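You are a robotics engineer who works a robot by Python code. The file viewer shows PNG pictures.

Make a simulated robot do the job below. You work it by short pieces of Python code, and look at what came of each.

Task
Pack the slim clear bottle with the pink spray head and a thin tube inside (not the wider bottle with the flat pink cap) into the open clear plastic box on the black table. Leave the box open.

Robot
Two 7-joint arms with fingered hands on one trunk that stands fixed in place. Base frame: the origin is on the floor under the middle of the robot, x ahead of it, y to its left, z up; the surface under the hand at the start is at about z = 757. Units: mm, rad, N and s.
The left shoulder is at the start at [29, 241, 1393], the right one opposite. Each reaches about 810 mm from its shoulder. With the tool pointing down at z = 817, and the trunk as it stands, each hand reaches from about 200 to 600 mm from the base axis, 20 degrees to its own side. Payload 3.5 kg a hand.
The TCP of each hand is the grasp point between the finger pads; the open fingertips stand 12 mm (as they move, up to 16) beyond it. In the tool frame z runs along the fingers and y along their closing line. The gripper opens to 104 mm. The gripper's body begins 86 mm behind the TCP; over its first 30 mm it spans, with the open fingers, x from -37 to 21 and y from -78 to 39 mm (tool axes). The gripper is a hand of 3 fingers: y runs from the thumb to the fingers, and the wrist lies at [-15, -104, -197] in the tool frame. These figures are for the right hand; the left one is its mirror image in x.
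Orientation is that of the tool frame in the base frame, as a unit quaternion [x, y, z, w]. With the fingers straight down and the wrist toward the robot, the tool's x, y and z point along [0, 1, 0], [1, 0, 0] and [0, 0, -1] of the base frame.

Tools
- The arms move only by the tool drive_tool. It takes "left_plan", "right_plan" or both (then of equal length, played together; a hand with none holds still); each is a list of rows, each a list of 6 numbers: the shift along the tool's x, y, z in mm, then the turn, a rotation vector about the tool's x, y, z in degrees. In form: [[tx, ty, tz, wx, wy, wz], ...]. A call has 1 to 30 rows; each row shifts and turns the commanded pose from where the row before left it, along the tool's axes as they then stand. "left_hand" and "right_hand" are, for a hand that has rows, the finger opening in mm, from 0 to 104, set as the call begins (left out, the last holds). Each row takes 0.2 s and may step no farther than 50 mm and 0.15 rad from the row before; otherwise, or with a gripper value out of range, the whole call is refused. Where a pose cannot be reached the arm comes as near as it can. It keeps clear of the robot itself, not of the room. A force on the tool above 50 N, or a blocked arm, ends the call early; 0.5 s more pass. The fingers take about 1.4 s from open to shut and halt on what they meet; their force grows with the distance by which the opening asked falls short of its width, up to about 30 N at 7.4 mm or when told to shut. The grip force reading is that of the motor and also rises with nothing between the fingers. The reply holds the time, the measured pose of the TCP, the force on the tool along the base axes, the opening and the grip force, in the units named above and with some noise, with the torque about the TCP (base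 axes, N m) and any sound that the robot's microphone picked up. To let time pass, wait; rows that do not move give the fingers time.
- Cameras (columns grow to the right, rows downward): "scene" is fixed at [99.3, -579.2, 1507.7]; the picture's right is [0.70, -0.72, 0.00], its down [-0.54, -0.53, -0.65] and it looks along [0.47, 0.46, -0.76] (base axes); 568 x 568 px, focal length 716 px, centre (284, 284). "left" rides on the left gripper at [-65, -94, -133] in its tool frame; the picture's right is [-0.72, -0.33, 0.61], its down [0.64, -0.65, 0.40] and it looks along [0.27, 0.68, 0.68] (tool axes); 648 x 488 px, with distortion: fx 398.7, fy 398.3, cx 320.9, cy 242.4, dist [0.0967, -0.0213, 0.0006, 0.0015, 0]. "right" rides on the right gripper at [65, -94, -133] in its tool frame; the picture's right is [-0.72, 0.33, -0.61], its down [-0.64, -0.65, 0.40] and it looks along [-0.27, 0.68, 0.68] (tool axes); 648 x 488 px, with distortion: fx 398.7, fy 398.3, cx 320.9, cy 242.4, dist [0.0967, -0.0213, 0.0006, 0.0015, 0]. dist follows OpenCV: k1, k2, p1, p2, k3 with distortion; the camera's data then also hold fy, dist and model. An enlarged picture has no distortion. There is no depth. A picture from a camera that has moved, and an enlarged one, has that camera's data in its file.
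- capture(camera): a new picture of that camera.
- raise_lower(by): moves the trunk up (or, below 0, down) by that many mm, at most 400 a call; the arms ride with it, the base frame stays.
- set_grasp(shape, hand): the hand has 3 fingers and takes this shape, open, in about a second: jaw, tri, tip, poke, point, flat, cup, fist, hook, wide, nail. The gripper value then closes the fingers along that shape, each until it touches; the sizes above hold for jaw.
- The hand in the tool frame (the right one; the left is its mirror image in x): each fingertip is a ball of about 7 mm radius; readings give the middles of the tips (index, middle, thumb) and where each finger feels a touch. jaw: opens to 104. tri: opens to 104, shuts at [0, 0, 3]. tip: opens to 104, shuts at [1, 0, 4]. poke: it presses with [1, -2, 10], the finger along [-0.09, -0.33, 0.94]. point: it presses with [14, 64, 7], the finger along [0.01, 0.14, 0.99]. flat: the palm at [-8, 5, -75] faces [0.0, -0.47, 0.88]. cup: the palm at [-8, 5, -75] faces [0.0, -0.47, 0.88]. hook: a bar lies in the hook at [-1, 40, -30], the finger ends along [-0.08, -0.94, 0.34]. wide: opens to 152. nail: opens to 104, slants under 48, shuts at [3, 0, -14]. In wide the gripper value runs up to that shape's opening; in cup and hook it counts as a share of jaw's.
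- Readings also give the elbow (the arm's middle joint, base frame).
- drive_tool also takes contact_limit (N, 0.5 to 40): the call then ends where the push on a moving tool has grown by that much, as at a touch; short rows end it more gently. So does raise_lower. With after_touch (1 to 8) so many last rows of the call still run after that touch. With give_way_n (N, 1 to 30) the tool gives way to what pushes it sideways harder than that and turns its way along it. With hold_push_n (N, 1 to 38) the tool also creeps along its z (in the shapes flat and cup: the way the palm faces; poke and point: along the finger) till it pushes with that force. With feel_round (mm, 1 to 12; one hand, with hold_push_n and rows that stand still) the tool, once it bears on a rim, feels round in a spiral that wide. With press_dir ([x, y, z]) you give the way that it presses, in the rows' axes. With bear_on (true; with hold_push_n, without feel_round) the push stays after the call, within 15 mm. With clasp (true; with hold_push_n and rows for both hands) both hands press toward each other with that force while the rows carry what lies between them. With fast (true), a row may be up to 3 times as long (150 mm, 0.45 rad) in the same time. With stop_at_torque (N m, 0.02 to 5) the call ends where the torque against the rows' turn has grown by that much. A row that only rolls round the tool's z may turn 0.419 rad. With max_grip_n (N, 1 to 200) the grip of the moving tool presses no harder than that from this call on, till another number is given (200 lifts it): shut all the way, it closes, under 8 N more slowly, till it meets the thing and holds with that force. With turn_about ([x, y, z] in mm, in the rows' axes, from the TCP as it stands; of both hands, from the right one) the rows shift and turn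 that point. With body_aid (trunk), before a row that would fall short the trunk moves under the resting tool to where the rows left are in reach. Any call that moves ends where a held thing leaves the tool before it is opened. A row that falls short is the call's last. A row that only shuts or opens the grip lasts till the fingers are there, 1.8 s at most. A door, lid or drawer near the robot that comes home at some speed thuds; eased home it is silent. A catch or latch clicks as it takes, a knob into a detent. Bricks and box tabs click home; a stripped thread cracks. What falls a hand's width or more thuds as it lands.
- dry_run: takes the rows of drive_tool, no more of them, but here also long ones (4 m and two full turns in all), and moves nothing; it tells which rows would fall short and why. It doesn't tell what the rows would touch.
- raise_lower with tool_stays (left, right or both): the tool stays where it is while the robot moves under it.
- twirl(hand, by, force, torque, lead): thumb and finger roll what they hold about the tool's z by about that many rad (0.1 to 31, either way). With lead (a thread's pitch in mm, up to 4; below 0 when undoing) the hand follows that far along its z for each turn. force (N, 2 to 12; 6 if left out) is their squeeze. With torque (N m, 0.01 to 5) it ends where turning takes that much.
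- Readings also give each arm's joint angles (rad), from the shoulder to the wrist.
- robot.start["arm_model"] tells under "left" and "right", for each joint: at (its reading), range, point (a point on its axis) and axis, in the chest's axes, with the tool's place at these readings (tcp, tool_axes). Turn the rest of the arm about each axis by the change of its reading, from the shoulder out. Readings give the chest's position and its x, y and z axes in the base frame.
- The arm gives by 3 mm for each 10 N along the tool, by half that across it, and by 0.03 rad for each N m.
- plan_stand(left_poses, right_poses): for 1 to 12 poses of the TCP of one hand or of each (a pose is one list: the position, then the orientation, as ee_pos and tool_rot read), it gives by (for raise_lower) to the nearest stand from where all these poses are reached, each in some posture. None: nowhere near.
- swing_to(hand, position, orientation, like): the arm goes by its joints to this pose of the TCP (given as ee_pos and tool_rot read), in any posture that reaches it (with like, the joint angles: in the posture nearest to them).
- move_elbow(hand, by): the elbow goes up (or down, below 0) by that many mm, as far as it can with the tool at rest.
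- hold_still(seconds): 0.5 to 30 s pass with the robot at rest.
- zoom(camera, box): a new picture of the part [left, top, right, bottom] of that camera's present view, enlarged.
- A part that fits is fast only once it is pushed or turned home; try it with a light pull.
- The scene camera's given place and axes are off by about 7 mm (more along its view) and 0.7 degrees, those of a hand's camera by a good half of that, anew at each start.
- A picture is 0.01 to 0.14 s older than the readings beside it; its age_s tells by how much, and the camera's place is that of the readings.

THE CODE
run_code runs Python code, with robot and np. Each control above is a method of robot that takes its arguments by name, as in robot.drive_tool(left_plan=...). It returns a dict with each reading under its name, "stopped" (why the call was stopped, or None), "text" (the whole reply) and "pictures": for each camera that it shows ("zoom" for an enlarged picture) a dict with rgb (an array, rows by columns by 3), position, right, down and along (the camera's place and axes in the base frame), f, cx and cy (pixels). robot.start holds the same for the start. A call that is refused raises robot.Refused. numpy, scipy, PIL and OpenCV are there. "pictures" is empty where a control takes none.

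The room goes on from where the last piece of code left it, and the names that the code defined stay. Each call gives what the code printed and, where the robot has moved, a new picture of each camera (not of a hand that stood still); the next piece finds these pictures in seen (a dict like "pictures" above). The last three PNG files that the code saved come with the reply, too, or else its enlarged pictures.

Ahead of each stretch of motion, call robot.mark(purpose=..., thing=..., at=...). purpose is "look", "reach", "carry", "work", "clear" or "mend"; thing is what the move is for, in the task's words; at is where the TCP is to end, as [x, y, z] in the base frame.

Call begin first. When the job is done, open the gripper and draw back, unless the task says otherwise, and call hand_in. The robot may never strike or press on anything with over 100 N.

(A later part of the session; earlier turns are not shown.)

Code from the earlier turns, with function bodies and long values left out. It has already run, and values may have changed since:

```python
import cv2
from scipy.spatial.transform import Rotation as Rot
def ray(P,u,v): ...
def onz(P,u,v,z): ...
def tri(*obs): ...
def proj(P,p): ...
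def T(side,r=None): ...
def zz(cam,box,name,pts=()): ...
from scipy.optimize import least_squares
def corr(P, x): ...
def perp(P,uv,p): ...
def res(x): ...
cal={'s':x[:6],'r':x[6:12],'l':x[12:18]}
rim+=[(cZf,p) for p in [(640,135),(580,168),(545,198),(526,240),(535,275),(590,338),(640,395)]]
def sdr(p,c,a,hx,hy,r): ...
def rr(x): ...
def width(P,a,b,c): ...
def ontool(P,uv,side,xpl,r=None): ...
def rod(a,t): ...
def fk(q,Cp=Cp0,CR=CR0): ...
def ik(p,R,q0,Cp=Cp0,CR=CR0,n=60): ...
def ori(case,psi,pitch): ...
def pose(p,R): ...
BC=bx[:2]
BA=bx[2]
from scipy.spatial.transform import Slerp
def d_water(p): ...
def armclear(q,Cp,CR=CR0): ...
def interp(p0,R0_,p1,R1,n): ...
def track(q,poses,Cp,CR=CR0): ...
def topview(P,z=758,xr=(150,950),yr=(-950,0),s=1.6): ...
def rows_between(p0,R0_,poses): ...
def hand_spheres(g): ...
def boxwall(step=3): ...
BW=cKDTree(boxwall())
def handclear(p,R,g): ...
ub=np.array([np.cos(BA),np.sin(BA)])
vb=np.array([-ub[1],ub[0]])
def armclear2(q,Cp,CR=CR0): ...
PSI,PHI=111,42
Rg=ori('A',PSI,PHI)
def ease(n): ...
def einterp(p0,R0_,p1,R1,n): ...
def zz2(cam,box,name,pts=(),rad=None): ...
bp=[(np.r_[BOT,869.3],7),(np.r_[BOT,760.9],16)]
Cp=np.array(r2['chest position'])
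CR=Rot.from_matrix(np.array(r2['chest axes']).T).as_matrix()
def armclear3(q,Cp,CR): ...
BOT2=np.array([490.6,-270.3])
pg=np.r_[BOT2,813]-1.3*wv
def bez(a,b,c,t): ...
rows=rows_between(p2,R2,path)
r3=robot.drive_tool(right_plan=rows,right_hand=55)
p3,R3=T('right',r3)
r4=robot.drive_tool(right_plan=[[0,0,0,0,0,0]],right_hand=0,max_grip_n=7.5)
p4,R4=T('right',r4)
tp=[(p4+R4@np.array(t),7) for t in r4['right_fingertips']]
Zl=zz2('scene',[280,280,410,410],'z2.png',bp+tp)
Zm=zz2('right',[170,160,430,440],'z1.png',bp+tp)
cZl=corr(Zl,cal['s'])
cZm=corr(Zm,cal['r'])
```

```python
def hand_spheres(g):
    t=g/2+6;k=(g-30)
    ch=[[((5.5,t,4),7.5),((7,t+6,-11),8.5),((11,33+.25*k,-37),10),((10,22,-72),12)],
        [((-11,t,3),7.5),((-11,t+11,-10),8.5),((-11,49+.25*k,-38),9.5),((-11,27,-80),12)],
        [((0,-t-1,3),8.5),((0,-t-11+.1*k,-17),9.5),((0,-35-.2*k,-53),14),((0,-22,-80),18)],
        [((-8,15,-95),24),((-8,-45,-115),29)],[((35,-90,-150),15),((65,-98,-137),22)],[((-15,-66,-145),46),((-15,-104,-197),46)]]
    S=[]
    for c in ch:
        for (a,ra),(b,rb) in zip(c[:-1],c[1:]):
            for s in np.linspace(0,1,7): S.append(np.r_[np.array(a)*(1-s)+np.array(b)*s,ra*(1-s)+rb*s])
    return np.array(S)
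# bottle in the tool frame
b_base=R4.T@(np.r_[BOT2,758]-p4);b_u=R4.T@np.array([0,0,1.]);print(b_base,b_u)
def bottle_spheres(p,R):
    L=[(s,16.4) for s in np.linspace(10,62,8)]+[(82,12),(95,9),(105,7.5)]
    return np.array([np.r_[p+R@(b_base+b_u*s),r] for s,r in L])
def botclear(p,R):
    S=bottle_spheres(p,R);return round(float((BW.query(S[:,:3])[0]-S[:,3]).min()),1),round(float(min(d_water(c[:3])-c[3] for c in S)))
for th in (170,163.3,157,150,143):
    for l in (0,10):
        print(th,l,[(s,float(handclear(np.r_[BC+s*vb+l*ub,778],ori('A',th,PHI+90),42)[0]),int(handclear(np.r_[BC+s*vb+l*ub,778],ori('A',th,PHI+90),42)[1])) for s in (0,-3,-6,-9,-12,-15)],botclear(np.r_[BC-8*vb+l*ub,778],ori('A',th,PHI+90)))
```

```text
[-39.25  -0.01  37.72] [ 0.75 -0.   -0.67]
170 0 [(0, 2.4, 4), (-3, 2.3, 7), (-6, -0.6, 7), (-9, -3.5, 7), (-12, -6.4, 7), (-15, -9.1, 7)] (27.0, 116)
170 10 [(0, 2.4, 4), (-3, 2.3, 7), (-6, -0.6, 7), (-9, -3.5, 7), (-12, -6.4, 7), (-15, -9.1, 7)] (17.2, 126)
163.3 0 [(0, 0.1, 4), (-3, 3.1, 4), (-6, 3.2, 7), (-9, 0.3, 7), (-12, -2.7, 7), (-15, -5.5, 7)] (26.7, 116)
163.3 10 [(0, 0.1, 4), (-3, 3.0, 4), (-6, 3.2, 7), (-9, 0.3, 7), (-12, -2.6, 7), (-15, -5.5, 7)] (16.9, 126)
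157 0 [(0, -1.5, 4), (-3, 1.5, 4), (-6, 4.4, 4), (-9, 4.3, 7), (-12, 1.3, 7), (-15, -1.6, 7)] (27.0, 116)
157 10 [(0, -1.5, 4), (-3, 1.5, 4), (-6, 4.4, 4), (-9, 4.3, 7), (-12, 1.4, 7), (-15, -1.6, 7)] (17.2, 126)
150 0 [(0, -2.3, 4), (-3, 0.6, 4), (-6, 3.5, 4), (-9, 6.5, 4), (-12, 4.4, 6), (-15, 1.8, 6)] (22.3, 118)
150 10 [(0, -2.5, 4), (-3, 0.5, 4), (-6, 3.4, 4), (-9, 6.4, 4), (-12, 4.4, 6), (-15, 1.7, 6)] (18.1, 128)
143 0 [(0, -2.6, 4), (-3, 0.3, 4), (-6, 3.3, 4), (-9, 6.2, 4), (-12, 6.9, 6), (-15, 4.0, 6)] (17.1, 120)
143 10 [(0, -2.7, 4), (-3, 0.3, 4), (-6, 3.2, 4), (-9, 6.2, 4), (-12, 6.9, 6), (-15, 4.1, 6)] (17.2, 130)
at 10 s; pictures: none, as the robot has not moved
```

```python
TH=148
Rp=ori('A',TH,PHI+90);pp=np.r_[BC-10*vb+0*ub,777]
pa=pp+[0,0,85]
def cub(a,b,c,d,t): return (1-t)**3*a+3*t*(1-t)**2*b+3*t*t*(1-t)*c+t**3*d
n=17;sl=Slerp([0,1],Rot.from_matrix([R4,Rp]));path=[]
for t in ease(n):
    t=min(t,1);s=np.clip((t-.12)/.85,0,1);s=.5*s+.5*(s*s*(3-2*s))
    path.append((cub(p4,p4+[0,0,135],pa+[0,0,65],pa,t),sl(s).as_matrix()))
q4=np.array(r4['right_joint angles'])
Q,e=track(q4,path,Cp,CR);ok=True
for (p,R),q in zip(path,Q): print(p.round(),[float(v) for v in handclear(p,R,30)],botclear(p,R),armclear3(q,Cp,CR),round(bottle_spheres(p,R)[0,2]-758))
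rows=rows_between(p4,R4,path);print(np.abs(np.linalg.norm(np.array(rows)[:,3:],axis=1)).max(),Q[-1])
Q2,e=track(Q[-1],interp(pa,Rp,pp,Rp,4),Cp,CR);print(Q2[-1],armclear3(Q2[-1],Cp,CR),e)
print(robot.dry_run(right_plan=rows+rows_between(pa,Rp,interp(pa,Rp,pp,Rp,3)))['text'])
```

```text
[ 492. -272.  824.] [15.9, 7.0, 48.4] (21.3, 111) (31, 115) 21
[ 492. -274.  838.] [25.6, 6.0, 57.9] (19.8, 111) (38, 129) 35
[ 494. -277.  853.] [34.9, 6.0, 69.9] (16.7, 111) (47, 135) 51
[ 496. -282.  869.] [43.3, 3.0, 81.3] (9.3, 111) (56, 142) 67
[ 500. -291.  884.] [53.2, 3.0, 85.8] (7.9, 111) (68, 151) 81
[ 504. -301.  896.] [63.4, 6.0, 89.9] (16.5, 111) (80, 161) 95
[ 510. -315.  905.] [72.4, 6.0, 95.6] (28.1, 113) (92, 170) 106
[ 517. -329.  911.] [80.4, 3.0, 103.0] (40.6, 117) (102, 178) 115
[ 523. -345.  913.] [84.4, 0.0, 101.1] (53.2, 120) (110, 183) 122
[ 530. -360.  911.] [82.5, 0.0, 87.8] (64.3, 116) (113, 184) 126
[ 536. -373.  906.] [79.2, 0.0, 71.6] (72.4, 114) (112, 183) 127
[ 540. -384.  899.] [74.9, 0.0, 55.9] (65.9, 113) (108, 181) 126
[ 544. -392.  891.] [68.7, 6.0, 43.6] (59.6, 114) (100, 177) 123
[ 546. -397.  883.] [59.5, 6.0, 36.1] (53.6, 116) (90, 172) 118
[ 548. -400.  874.] [51.5, 6.0, 33.1] (48.2, 118) (80, 168) 113
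[ 548. -402.  867.] [45.2, 6.0, 26.5] (43.6, 118) (72, 165) 108
[ 549. -402.  862.] [40.5, 6.0, 23.5] (39.4, 118) (69, 163) 102
11.045864686086896 [ 0.22  0.8  -0.02  1.8   0.93 -0.85 -1.12]
[ 0.2   0.71 -0.11  1.58  0.97 -0.65 -1.31] (22, 101) 3.508391682073752e-05
every row is in reach
right fingertips at the last pose, as now bent (base frame): [[558.0, -383.0, 770.0], [568.0, -389.0, 783.0], [538.0, -422.0, 775.0]]
at 10 s; pictures: scene
```

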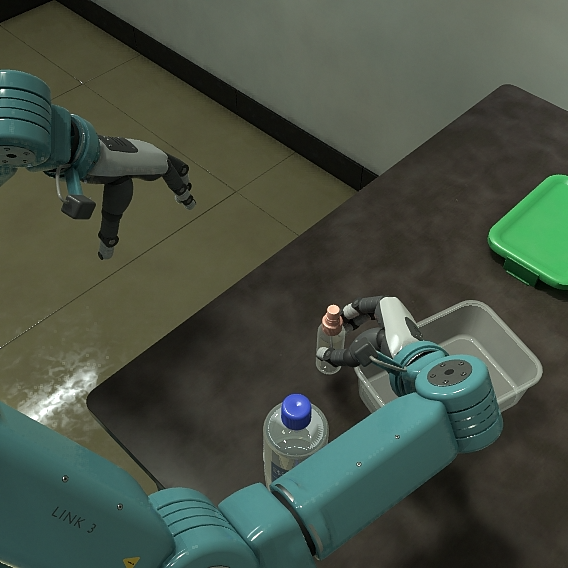

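```python
for th in (150,153,156,159):
    s=-7.5-(157-th)*.33
    print(th,s,[[float(v) for v in handclear(np.r_[BC+s*vb+5*ub,z],ori('A',th,PHI+90),g)] for z,g in ((777,42),(800,42),(830,42))],botclear(np.r_[BC+s*vb+5*ub,777],ori('A',th,PHI+90)))
TH=155
Rp=ori('A',TH,PHI+90);pp=np.r_[BC-8.2*vb+5*ub,777];pa=pp+[0,0,80]
n=21;sl=Slerp([0,1],Rot.from_matrix([R4,Rp]));path=[]
for i,t in enumerate(ease(n)):
    t=min(t,1);s=np.clip(((i+1)/n-.2)/.8,0,1);s=.55*s+.45*(s*s*(3-2*s))
    path.append((cub(p4,p4+[0,6,165],pa+[0,0,60],pa,t),sl(min(s,1)).as_matrix()))
Q,e=track(q4,path,Cp,CR)
for (p,R),q in zip(path,Q): print(p.round(),[float(v) for v in handclear(p,R,30)],botclear(p,R),armclear3(q,Cp,CR))
rows=rows_between(p4,R4,path);print(np.abs(np.linalg.norm(np.array(rows)[:,3:],axis=1)).max(),Q[-1])
Q2,e=track(Q[-1],interp(pa,Rp,pp,Rp,4),Cp,CR);print(Q2[-1],armclear3(Q2[-1],Cp,CR),e)
print(robot.dry_run(right_plan=rows+rows_between(pa,Rp,interp(pa,Rp,pp,Rp,3)))['text'])
```

```text
150 -9.81 [[6.1, 6.0, 24.6], [8.1, 7.0, 24.6], [15.6, 6.0, 24.6]] (20.3, 123)
153 -8.82 [[6.1, 6.0, 32.3], [7.7, 7.0, 32.3], [16.2, 6.0, 32.3]] (22.4, 122)
156 -7.83 [[6.0, 4.0, 40.3], [7.4, 7.0, 40.3], [16.8, 6.0, 40.3]] (22.0, 122)
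159 -6.84 [[5.3, 7.0, 47.1], [7.2, 7.0, 48.3], [17.4, 6.0, 48.3]] (21.8, 121)
[ 491. -272.  823.] [15.7, 7.0, 48.0] (21.8, 112) (30, 114)
[ 492. -272.  836.] [25.5, 6.0, 56.5] (21.3, 112) (36, 127)
[ 493. -274.  850.] [35.1, 6.0, 66.9] (19.9, 112) (44, 133)
[ 494. -276.  865.] [43.7, 3.0, 75.3] (17.2, 112) (51, 138)
[ 496. -281.  880.] [53.0, 3.0, 84.3] (15.1, 112) (59, 144)
[ 500. -287.  893.] [62.7, 3.0, 87.9] (18.0, 112) (68, 152)
[ 504. -295.  904.] [71.5, 6.0, 91.8] (24.6, 113) (78, 160)
[ 508. -305.  912.] [78.7, 6.0, 96.6] (32.3, 116) (87, 168)
[ 514. -316.  917.] [84.0, 6.0, 102.3] (39.0, 119) (96, 175)
[ 520. -328.  919.] [87.8, 6.0, 108.6] (45.0, 122) (103, 181)
[ 526. -341.  918.] [88.8, 3.0, 115.2] (50.6, 126) (108, 185)
[ 531. -354.  915.] [88.0, 0.0, 112.1] (55.8, 128) (112, 187)
[ 537. -365.  910.] [83.3, 0.0, 102.8] (60.4, 125) (114, 187)
[ 542. -375.  903.] [78.0, 0.0, 92.2] (64.3, 122) (114, 185)
[ 546. -384.  895.] [72.5, 0.0, 81.3] (60.0, 121) (112, 182)
[ 549. -391.  887.] [65.5, 6.0, 71.3] (53.7, 120) (108, 178)
[ 551. -396.  880.] [57.1, 6.0, 63.1] (48.7, 121) (103, 173)
[ 553. -399.  872.] [50.0, 6.0, 57.6] (45.1, 122) (97, 169)
[ 553. -401.  866.] [44.5, 6.0, 50.0] (42.2, 122) (89, 164)
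[ 554. -402.  861.] [40.3, 6.0, 44.3] (39.9, 122) (82, 160)
[ 554. -402.  857.] [37.5, 6.0, 41.0] (38.5, 122) (76, 157)
7.163295238524767 [ 0.25  0.76  0.01  1.71  1.11 -0.9  -1.39]
[ 0.24  0.67 -0.05  1.5   1.16 -0.75 -1.61] (34, 101) 2.62457276044754e-05
every row is in reach
right fingertips at the last pose, as now bent (base frame): [[561.0, -382.0, 771.0], [572.0, -386.0, 783.0], [546.0, -423.0, 776.0]]
at 10 s; pictures: scene
```

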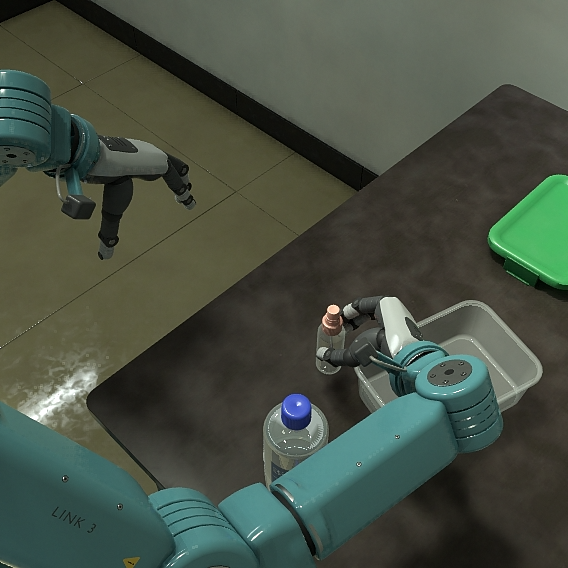

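```python
robot.mark(purpose='carry',thing='slim clear bottle with the pink spray head, into the open clear plastic box',at=list(map(float,pp)))
r5=robot.drive_tool(right_plan=rows);print(r5['text'])
p5,R5=T('right',r5);tp=[(p5+R5@np.array(t),7) for t in r5['right_fingertips']]
print(p5-pa,np.degrees(Rot.from_matrix(R5@Rp.T).as_rotvec()))
bp5=[(p5+R5@(b_base+b_u*111.3),7),(p5+R5@(b_base+b_u*3),16)]
rimp=[(np.r_[BC+ub*a+vb*b,819],1) for a in (-60,-30,0,30,60) for b in (-66.4,66.4)]+[(np.r_[BC+ub*a+vb*b,819],1) for a in (-97.1,97.1) for b in (-30,0,30)]
import io,contextlib
with contextlib.redirect_stdout(io.StringIO()):
    Zq=zz2('scene',[340,260,560,480],'z2.png',bp5+tp+rimp)
    Zr=zz2('right',[0,0,648,488],'z1.png',bp5+tp+rimp)
```

```text
clock: 14.2
left_ee_pos: [406.5, -52.0, 907.2]
left_tool_rot: [0.707, 0.707, 0.0, 0.0]
left_ft_force: [1.3, 0.6, 0.2]
left_wrist_torque: [-0.03, -0.01, 0.01]
left_finger_gap: 103.8
left_finger_force: 0.1
left_shape: jaw
left_fingertips: [[-5.8, 57.7, 2.7], [10.8, 59.0, 4.2], [0.4, -59.3, 2.0]]
left_joint angles: [0.606, -0.173, -0.958, 1.965, -0.271, -1.984, 0.834]
left_elbow: [215.3, 167.6, 932.1]
right_ee_pos: [553.4, -400.0, 859.3]
right_tool_rot: [0.201, 0.911, -0.078, 0.352]
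right_ft_force: [0.5, -0.1, -0.3]
right_wrist_torque: [-0.01, 0.01, -0.03]
right_finger_gap: 28.5
right_finger_force: 8.0
right_shape: jaw
right_fingertips: [[6.2, 19.4, 4.4], [-11.2, 20.4, 2.7], [-0.3, -21.9, 3.1]]
right_touch: [[4.7, 14.8, 3.4], [-10.2, 14.0, 4.3], [0.1, -17.0, 2.5]]
right_joint angles: [0.25, 0.775, 0.002, 1.719, 1.108, -0.894, -1.372]
right_elbow: [122.7, -450.0, 972.3]
right joints allow a turn about the tool's z of: [1.222, -3.665]
trunk travel left (down, up): [-282.0, 472.0]
chest position: [50.8, 0.3, 1190.3]
chest axes: [[0.99, 0.0, -0.1413], [0.0, 1.0, 0.0], [0.1413, 0.0, 0.99]]
[-0.46  1.83  2.3 ] [-0.14 -0.22  0.1 ]
at 14 s; pictures: scene, right, z2.png, z1.png
```

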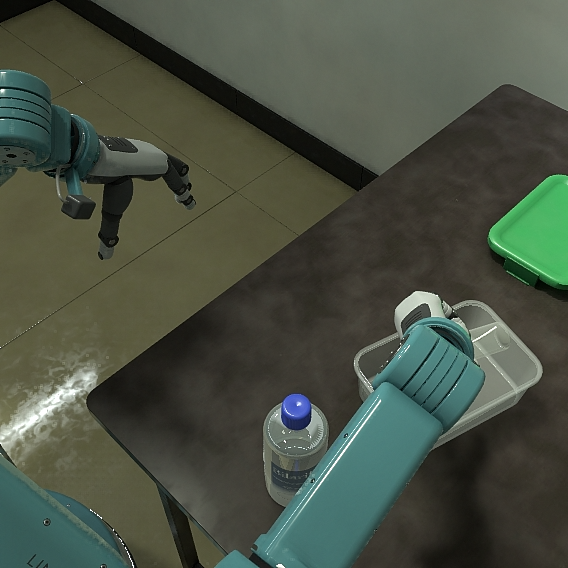

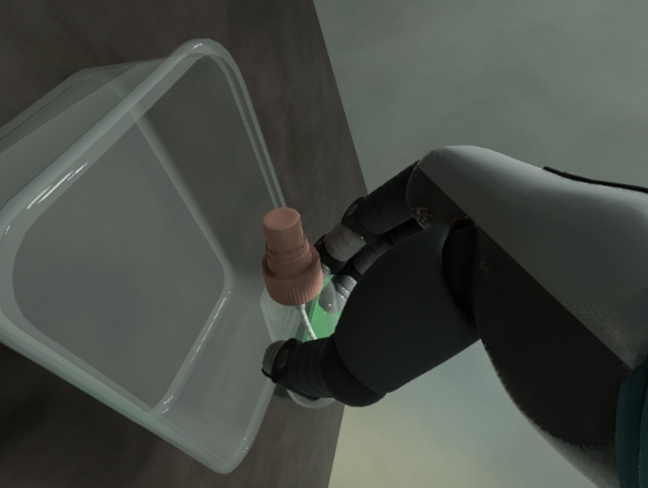

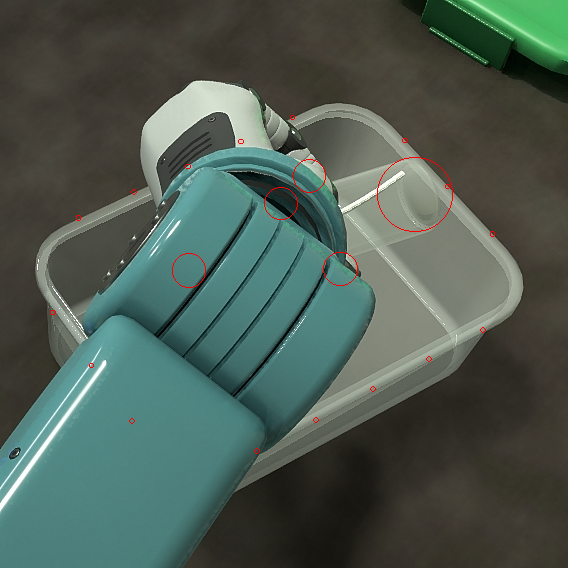

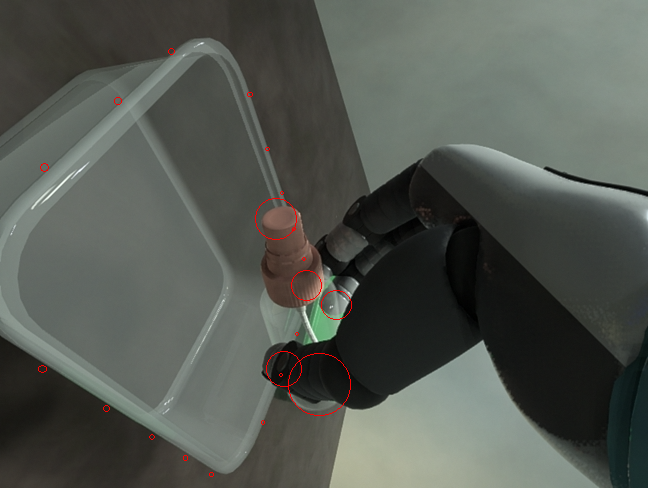

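```python
Zs=zz2('right',[0,20,320,260],'z1.png')
Zt=zz2('right',[0,245,320,485],'z2.png')
Zu=zz2('scene',[410,280,490,360],'z3.png')
```

```text
at 14 s; pictures: z1.png, z2.png, z3.png
```

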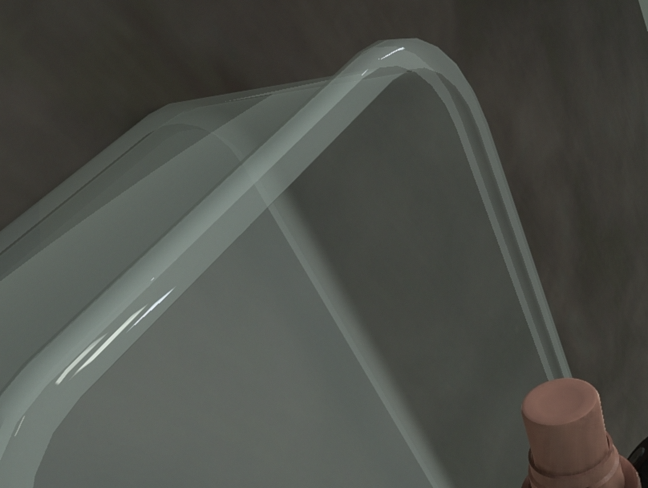

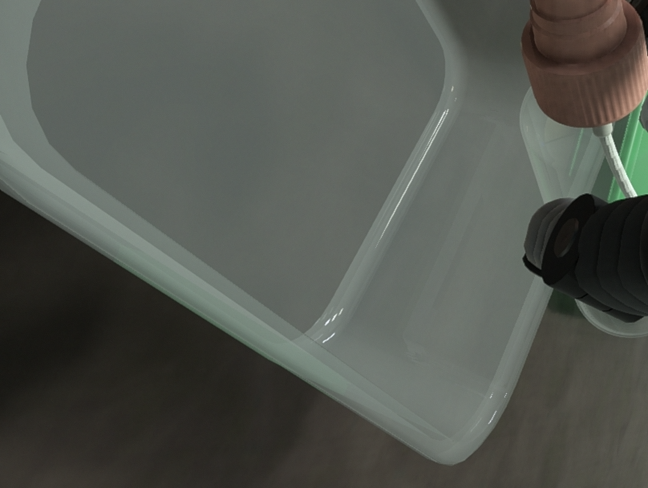

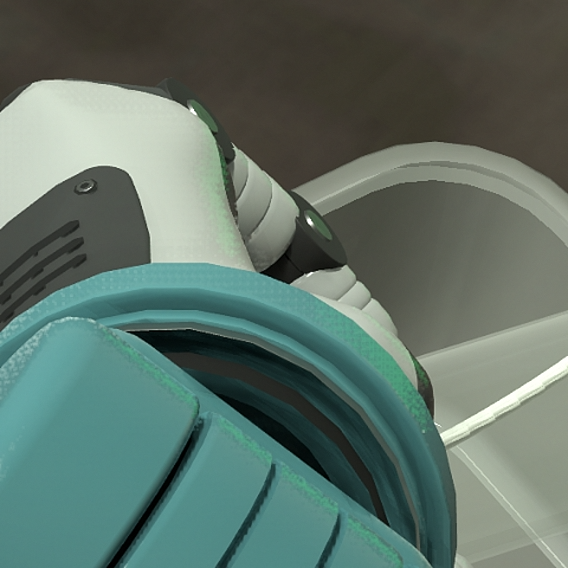

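```python
cZs=corr(Zs,cal['r']);cZt=corr(Zt,cal['r']);cZu=corr(Zu,cal['s'])
print('mid PIP',[ontool(cZu,(203,117),'right',x,r5) for x in (-19,-21)],'DIP',ontool(cZu,(318,225),'right',-19,r5))
outer=rim+[(cZs,p) for p in [(20,373),(100,302),(200,205),(300,110),(370,47),(412,39),(455,65),(487,120),(530,250),(570,370)]]+[(cZt,p) for p in [(5,192),(100,254),(200,318),(300,382),(400,444),(450,465),(490,432),(520,375),(545,310)]]
inner=[(cZs,p) for p in [(80,400),(200,275),(300,177),(385,92),(45,450)]]+[(cZt,p) for p in [(75,170),(200,260),(300,333),(30,90)]]
def loop(x,N=1200):
    cx,cy,a,hx,hy,r,z=x[:7];L=[]
    for sx,sy,a0 in [(1,1,0),(-1,1,90),(-1,-1,180),(1,-1,270)]:
        for t in np.radians(np.linspace(a0,a0+90,16)): L.append((sx*(hx-r)+r*np.cos(t),sy*(hy-r)+r*np.sin(t),0))
    L=Rot.from_euler('z',a).apply(np.array(L))+[cx,cy,z];return L,np.roll(L,-1,0)
def raydist(P,uv,A,B):
    o,d=ray(P,*uv);a=A-o;b=B-o;a=a-np.outer(a@d,d);b=b-np.outer(b@d,d);e=b-a
    t=np.clip(-(a*e).sum(1)/((e*e).sum(1)+1e-9),0,1);return np.linalg.norm(a+e*t[:,None],axis=1).min()
def rr2(x):
    A,B=loop(x);r=[]
    for S,sg in ((outer,1),(inner,-1)):
        for P,uv in S:
            dd=raydist(P,uv,A,B);s=np.sign(sdr(onz(P,*uv,x[6]),x[:2],x[2],x[3],x[4],x[5]))
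            r.append((s*dd-sg*x[7])*(2 if P in (cZs,) or P is cZt else 1) if False else (s*dd-sg*x[7])*(2 if (P is cZs or P is cZt) else 1))
    return r
s=least_squares(rr2,[551.4,-392.5,BA,94,63,24,818,3],x_scale=[1,1,.01,1,1,1,1,1]);b2=s.x
print(b2,np.degrees(b2[2]),s.fun.round(1))
print('shift in box frame',(b2[:2]-BC)@ub,(b2[:2]-BC)@vb)
```

```text
mid PIP [array([-19.  ,  48.8 , -30.62]), array([-21.  ,  43.86, -38.9 ])] DIP [-19.    34.89  -7.16]
[ 552.73 -392.09   -0.29   92.51   62.46   23.33  817.03    3.32] -16.558969932901686 [-0.2  0.3  0.9  0.7  0.6  0.1  0.3 -0.9 -1.7  0.9  1.5  1.1  1.   0.9  0.   0.8  1.2  1.   0.6 -0.2 -0.4 -0.9  0.1  0.4  0.3  0.7  1.3 -1.   0.4  1.4  0.9  0.3  1.   0.7  1.1  0.8 -0.4 -1.2 -0.8
 -0.4 -0.1 -0.9 -0.3 -0.1 -0.2 -0.3 -0.2  0.3  0.5  0.8 -0.2 -0.6 -0.4 -0.2 -0.6 -1.7 -1.6 -0.3 -0.3  0.1  0.5 -0.2 -0.6  0.3  0.1  0.   0.2 -0.2]
shift in box frame 1.1220239368224536 0.8020675173605248
at 14 s; pictures: none, as the robot has not moved
```

```python
BC=b2[:2].copy()
tgt=np.r_[BC-7*vb+4*ub,778]
zs=[852,843,833,823,813,804,796,790,786,783.5,781.7,780.2,778.9,777.7,776.5,775.3,774.1]
path=[(np.r_[p5[:2]+(tgt[:2]-p5[:2])*min(1,(i+1)/3),z],R5) for i,z in enumerate(zs)]
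rows=rows_between(p5,R5,path)
robot.mark(purpose='carry',thing='slim clear bottle with the pink spray head, into the open clear plastic box',at=list(map(float,tgt)))
r6=robot.drive_tool(right_plan=rows,contact_limit=2.5);print(r6['text'])
p6,R6=T('right',r6);tp=[(p6+R6@np.array(t),7) for t in r6['right_fingertips']]
bp6=[(p6+R6@(b_base+b_u*111.3),7),(p6+R6@(b_base+b_u*3),16)]
with contextlib.redirect_stdout(io.StringIO()):
    Zq=zz2('scene',[340,270,560,490],'z2.png',bp6+rimp)
    Zr=zz2('right',[130,130,530,480],'z1.png')
```

```text
clock: 19.0
left_ee_pos: [406.5, -51.9, 907.1]
left_tool_rot: [0.707, 0.707, 0.0, 0.0]
left_ft_force: [0.2, 0.6, 0.4]
left_wrist_torque: [0.0, -0.02, 0.0]
left_finger_gap: 103.8
left_finger_force: 0.1
left_shape: jaw
left_fingertips: [[-5.8, 57.7, 2.7], [10.8, 59.0, 4.2], [0.4, -59.3, 2.0]]
left_joint angles: [0.607, -0.173, -0.958, 1.965, -0.271, -1.986, 0.834]
left_elbow: [215.3, 167.6, 932.1]
right_ee_pos: [554.6, -400.6, 778.3]
right_tool_rot: [0.201, 0.911, -0.078, 0.352]
right_ft_force: [0.1, -0.7, 0.7]
right_wrist_torque: [0.02, -0.02, -0.03]
right_finger_gap: 28.0
right_finger_force: 7.6
right_shape: jaw
right_fingertips: [[5.5, 20.2, 3.7], [-10.5, 20.3, 4.2], [0.0, -22.2, 2.4]]
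right_touch: [[5.8, 14.8, 2.7], [-10.5, 14.9, 4.8], [-1.1, -16.6, 1.9]]
right_joint angles: [0.236, 0.677, -0.054, 1.511, 1.164, -0.749, -1.6]
right_elbow: [124.3, -428.7, 951.2]
right joints allow a turn about the tool's z of: [1.222, -3.84]
trunk travel left (down, up): [-282.0, 472.0]
chest position: [51.4, 0.2, 1187.6]
chest axes: [[0.9899, 0.0, -0.1419], [0.0, 1.0, -0.0001], [0.1419, 0.0001, 0.9899]]
stopped in row 15 (right hand): the force on the tool changed by as much as was asked; the commanded pose now lies on the row's line, as far along as the tool got
at 19 s; pictures: scene, right, z2.png, z1.png
```

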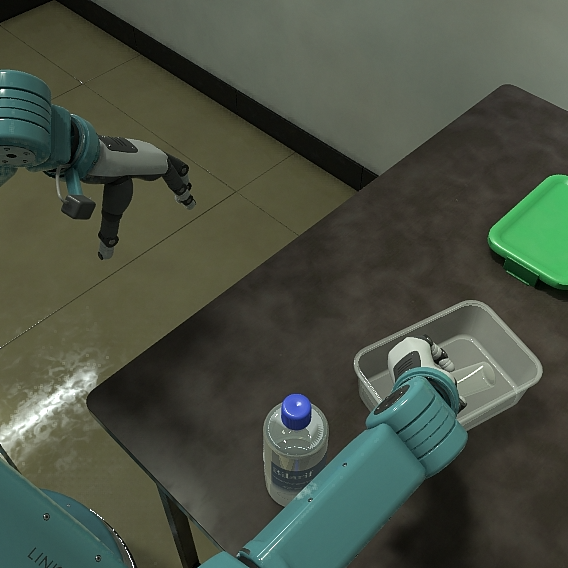

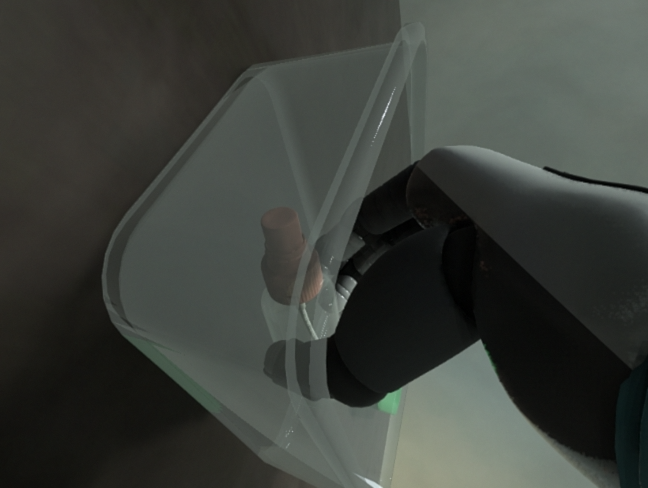

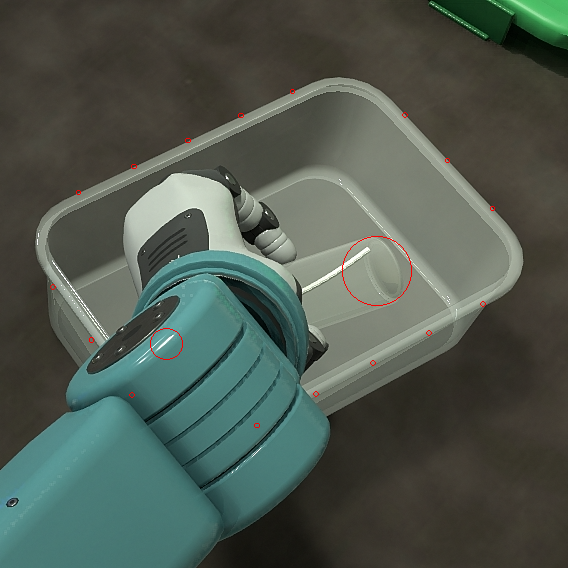

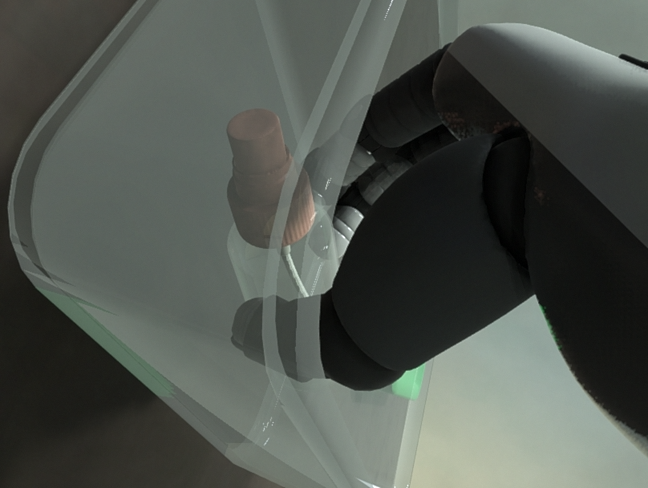

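```python
pe=np.r_[p6[:2]+[-25,-10],960]
robot.mark(purpose='clear',thing='slim clear bottle with the pink spray head',at=list(map(float,pe)))
r7=robot.drive_tool(right_plan=[[0,0,0,0,0,0]],right_hand=42)
print(r7['right_finger_gap'],r7['right_finger_force'],r7.get('right_touch'),r7['right_ft_force'],r7['right_fingertips'],r7['stopped'])
p7,R7=T('right',r7)
if r7['right_finger_gap']>39 and r7['stopped'] is None:
    dz=[5,13,25,41,60,82,106,130,152,170,pe[2]-p7[2]]
    path=[(np.r_[p7[:2]+(pe[:2]-p7[:2])*max(0,(d-60)/(dz[-1]-60))**1.5,p7[2]+d],R7) for d in dz]
    rows=rows_between(p7,R7,path)
    d=robot.dry_run(right_plan=rows);print(d['text'])
    if 'every row is in reach' in d:
        r8=robot.drive_tool(right_plan=rows);print(r8['text'])
        with contextlib.redirect_stdout(io.StringIO()):
            Zq=zz2('scene',[340,270,560,490],'z2.png',rimp)
            Zr=zz2('right',[0,100,400,480],'z1.png')
```

```text
41.3 0.1 None [-0.1, 0.4, 0.4] [[5.4, 28.1, 4.2], [-11.0, 28.1, 4.5], [0.9, -28.6, 3.0]] None
every row is in reach
right fingertips at the last pose, as now bent (base frame): [[540.0, -384.0, 953.0], [551.0, -389.0, 964.0], [520.0, -437.0, 958.0]]
clock: 22.9
left_ee_pos: [406.6, -52.0, 907.0]
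left_tool_rot: [0.707, 0.707, 0.0, 0.0]
left_ft_force: [0.0, 0.0, -0.4]
left_wrist_torque: [-0.02, 0.01, -0.01]
left_finger_gap: 103.8
left_finger_force: 0.1
left_shape: jaw
left_fingertips: [[-5.8, 57.7, 2.7], [10.8, 59.0, 4.2], [0.4, -59.3, 2.0]]
left_joint angles: [0.606, -0.173, -0.958, 1.965, -0.271, -1.986, 0.834]
left_elbow: [216.7, 165.0, 930.4]
right_ee_pos: [530.7, -410.1, 959.6]
right_tool_rot: [0.201, 0.911, -0.078, 0.352]
right_ft_force: [-0.5, -0.1, 0.9]
right_wrist_torque: [-0.03, -0.01, -0.01]
right_finger_gap: 41.6
right_finger_force: 0.0
right_shape: jaw
right_fingertips: [[5.4, 28.1, 4.2], [-11.0, 28.1, 4.5], [0.9, -28.6, 3.0]]
right_joint angles: [0.246, 0.935, 0.152, 1.923, 1.197, -1.077, -1.185]
right_elbow: [115.6, -483.8, 1014.5]
right joints allow a turn about the tool's z of: [1.571, -3.491]
trunk travel left (down, up): [-282.0, 472.0]
chest position: [51.4, 0.1, 1188.0]
chest axes: [[0.9899, 0.0, -0.1417], [0.0, 1.0, 0.0], [0.1417, 0.0, 0.9899]]
at 23 s; pictures: scene, right, z2.png, z1.png
```

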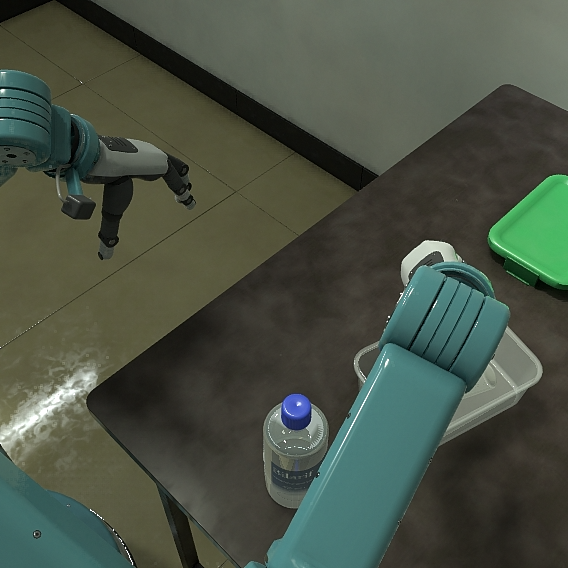

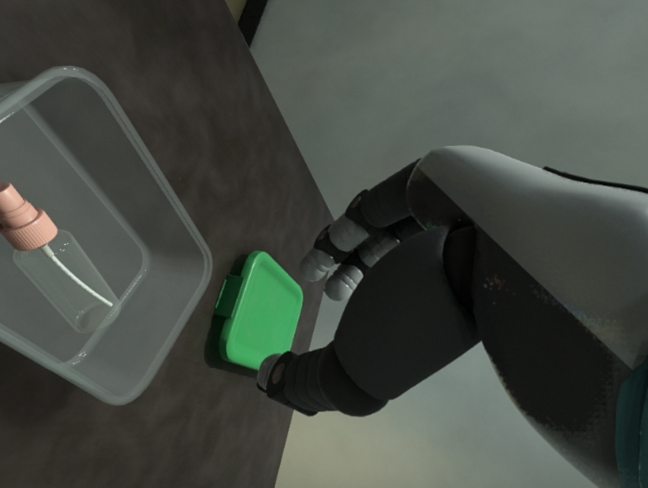

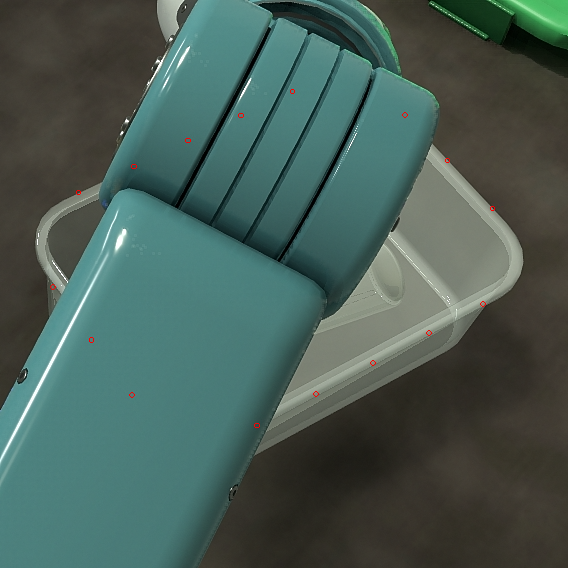

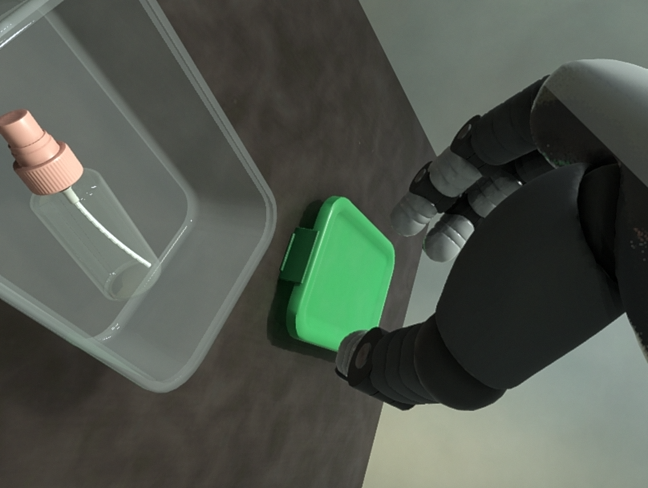

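```python
import time
time.sleep(2)
Zv=zz2('right',[0,100,400,480],'z1.png')
c=corr(Zv,cal['r'])
for n,uv in (('head',(14,116)),('base',(133,280))):
    p=onz(c,*uv,776.5);print(n,p,(p[:2]-BC)@ub,(p[:2]-BC)@vb)
a=cv2.GaussianBlur(Zv['rgb'],(5,5),0).astype(int);b=cv2.GaussianBlur(Zr['rgb'],(5,5),0).astype(int)
print('change',np.abs(a-b)[100:310,:170].mean(),np.abs(a-b)[100:310,:170].max())
Zw=zz2('scene',[230,380,370,520],'z2.png')
```

```text
head [ 505.17 -374.47  776.5 ] -50.62345593981715 3.224600798932183
base [ 604.2  -422.55  776.5 ] 58.041844646229734 -14.390533706805288
change 12.772605042016806 27
at 23 s; pictures: z1.png, z2.png
```

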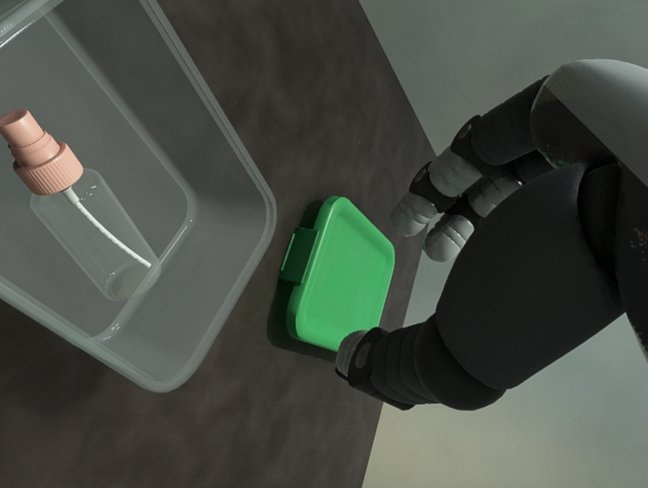

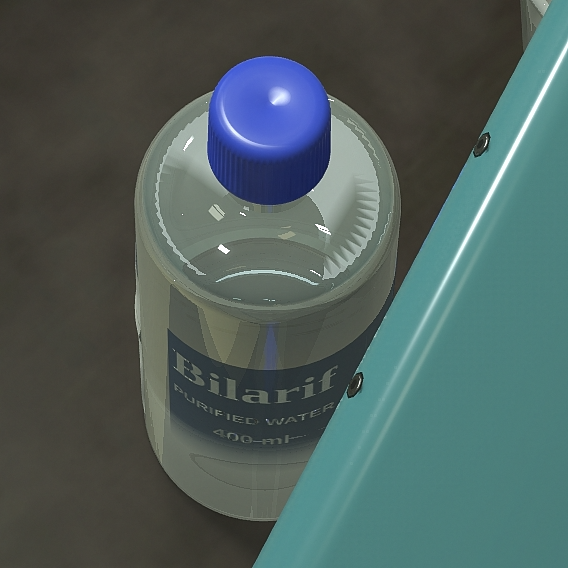

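Request:
hand_in()

```text
Handed in.
```

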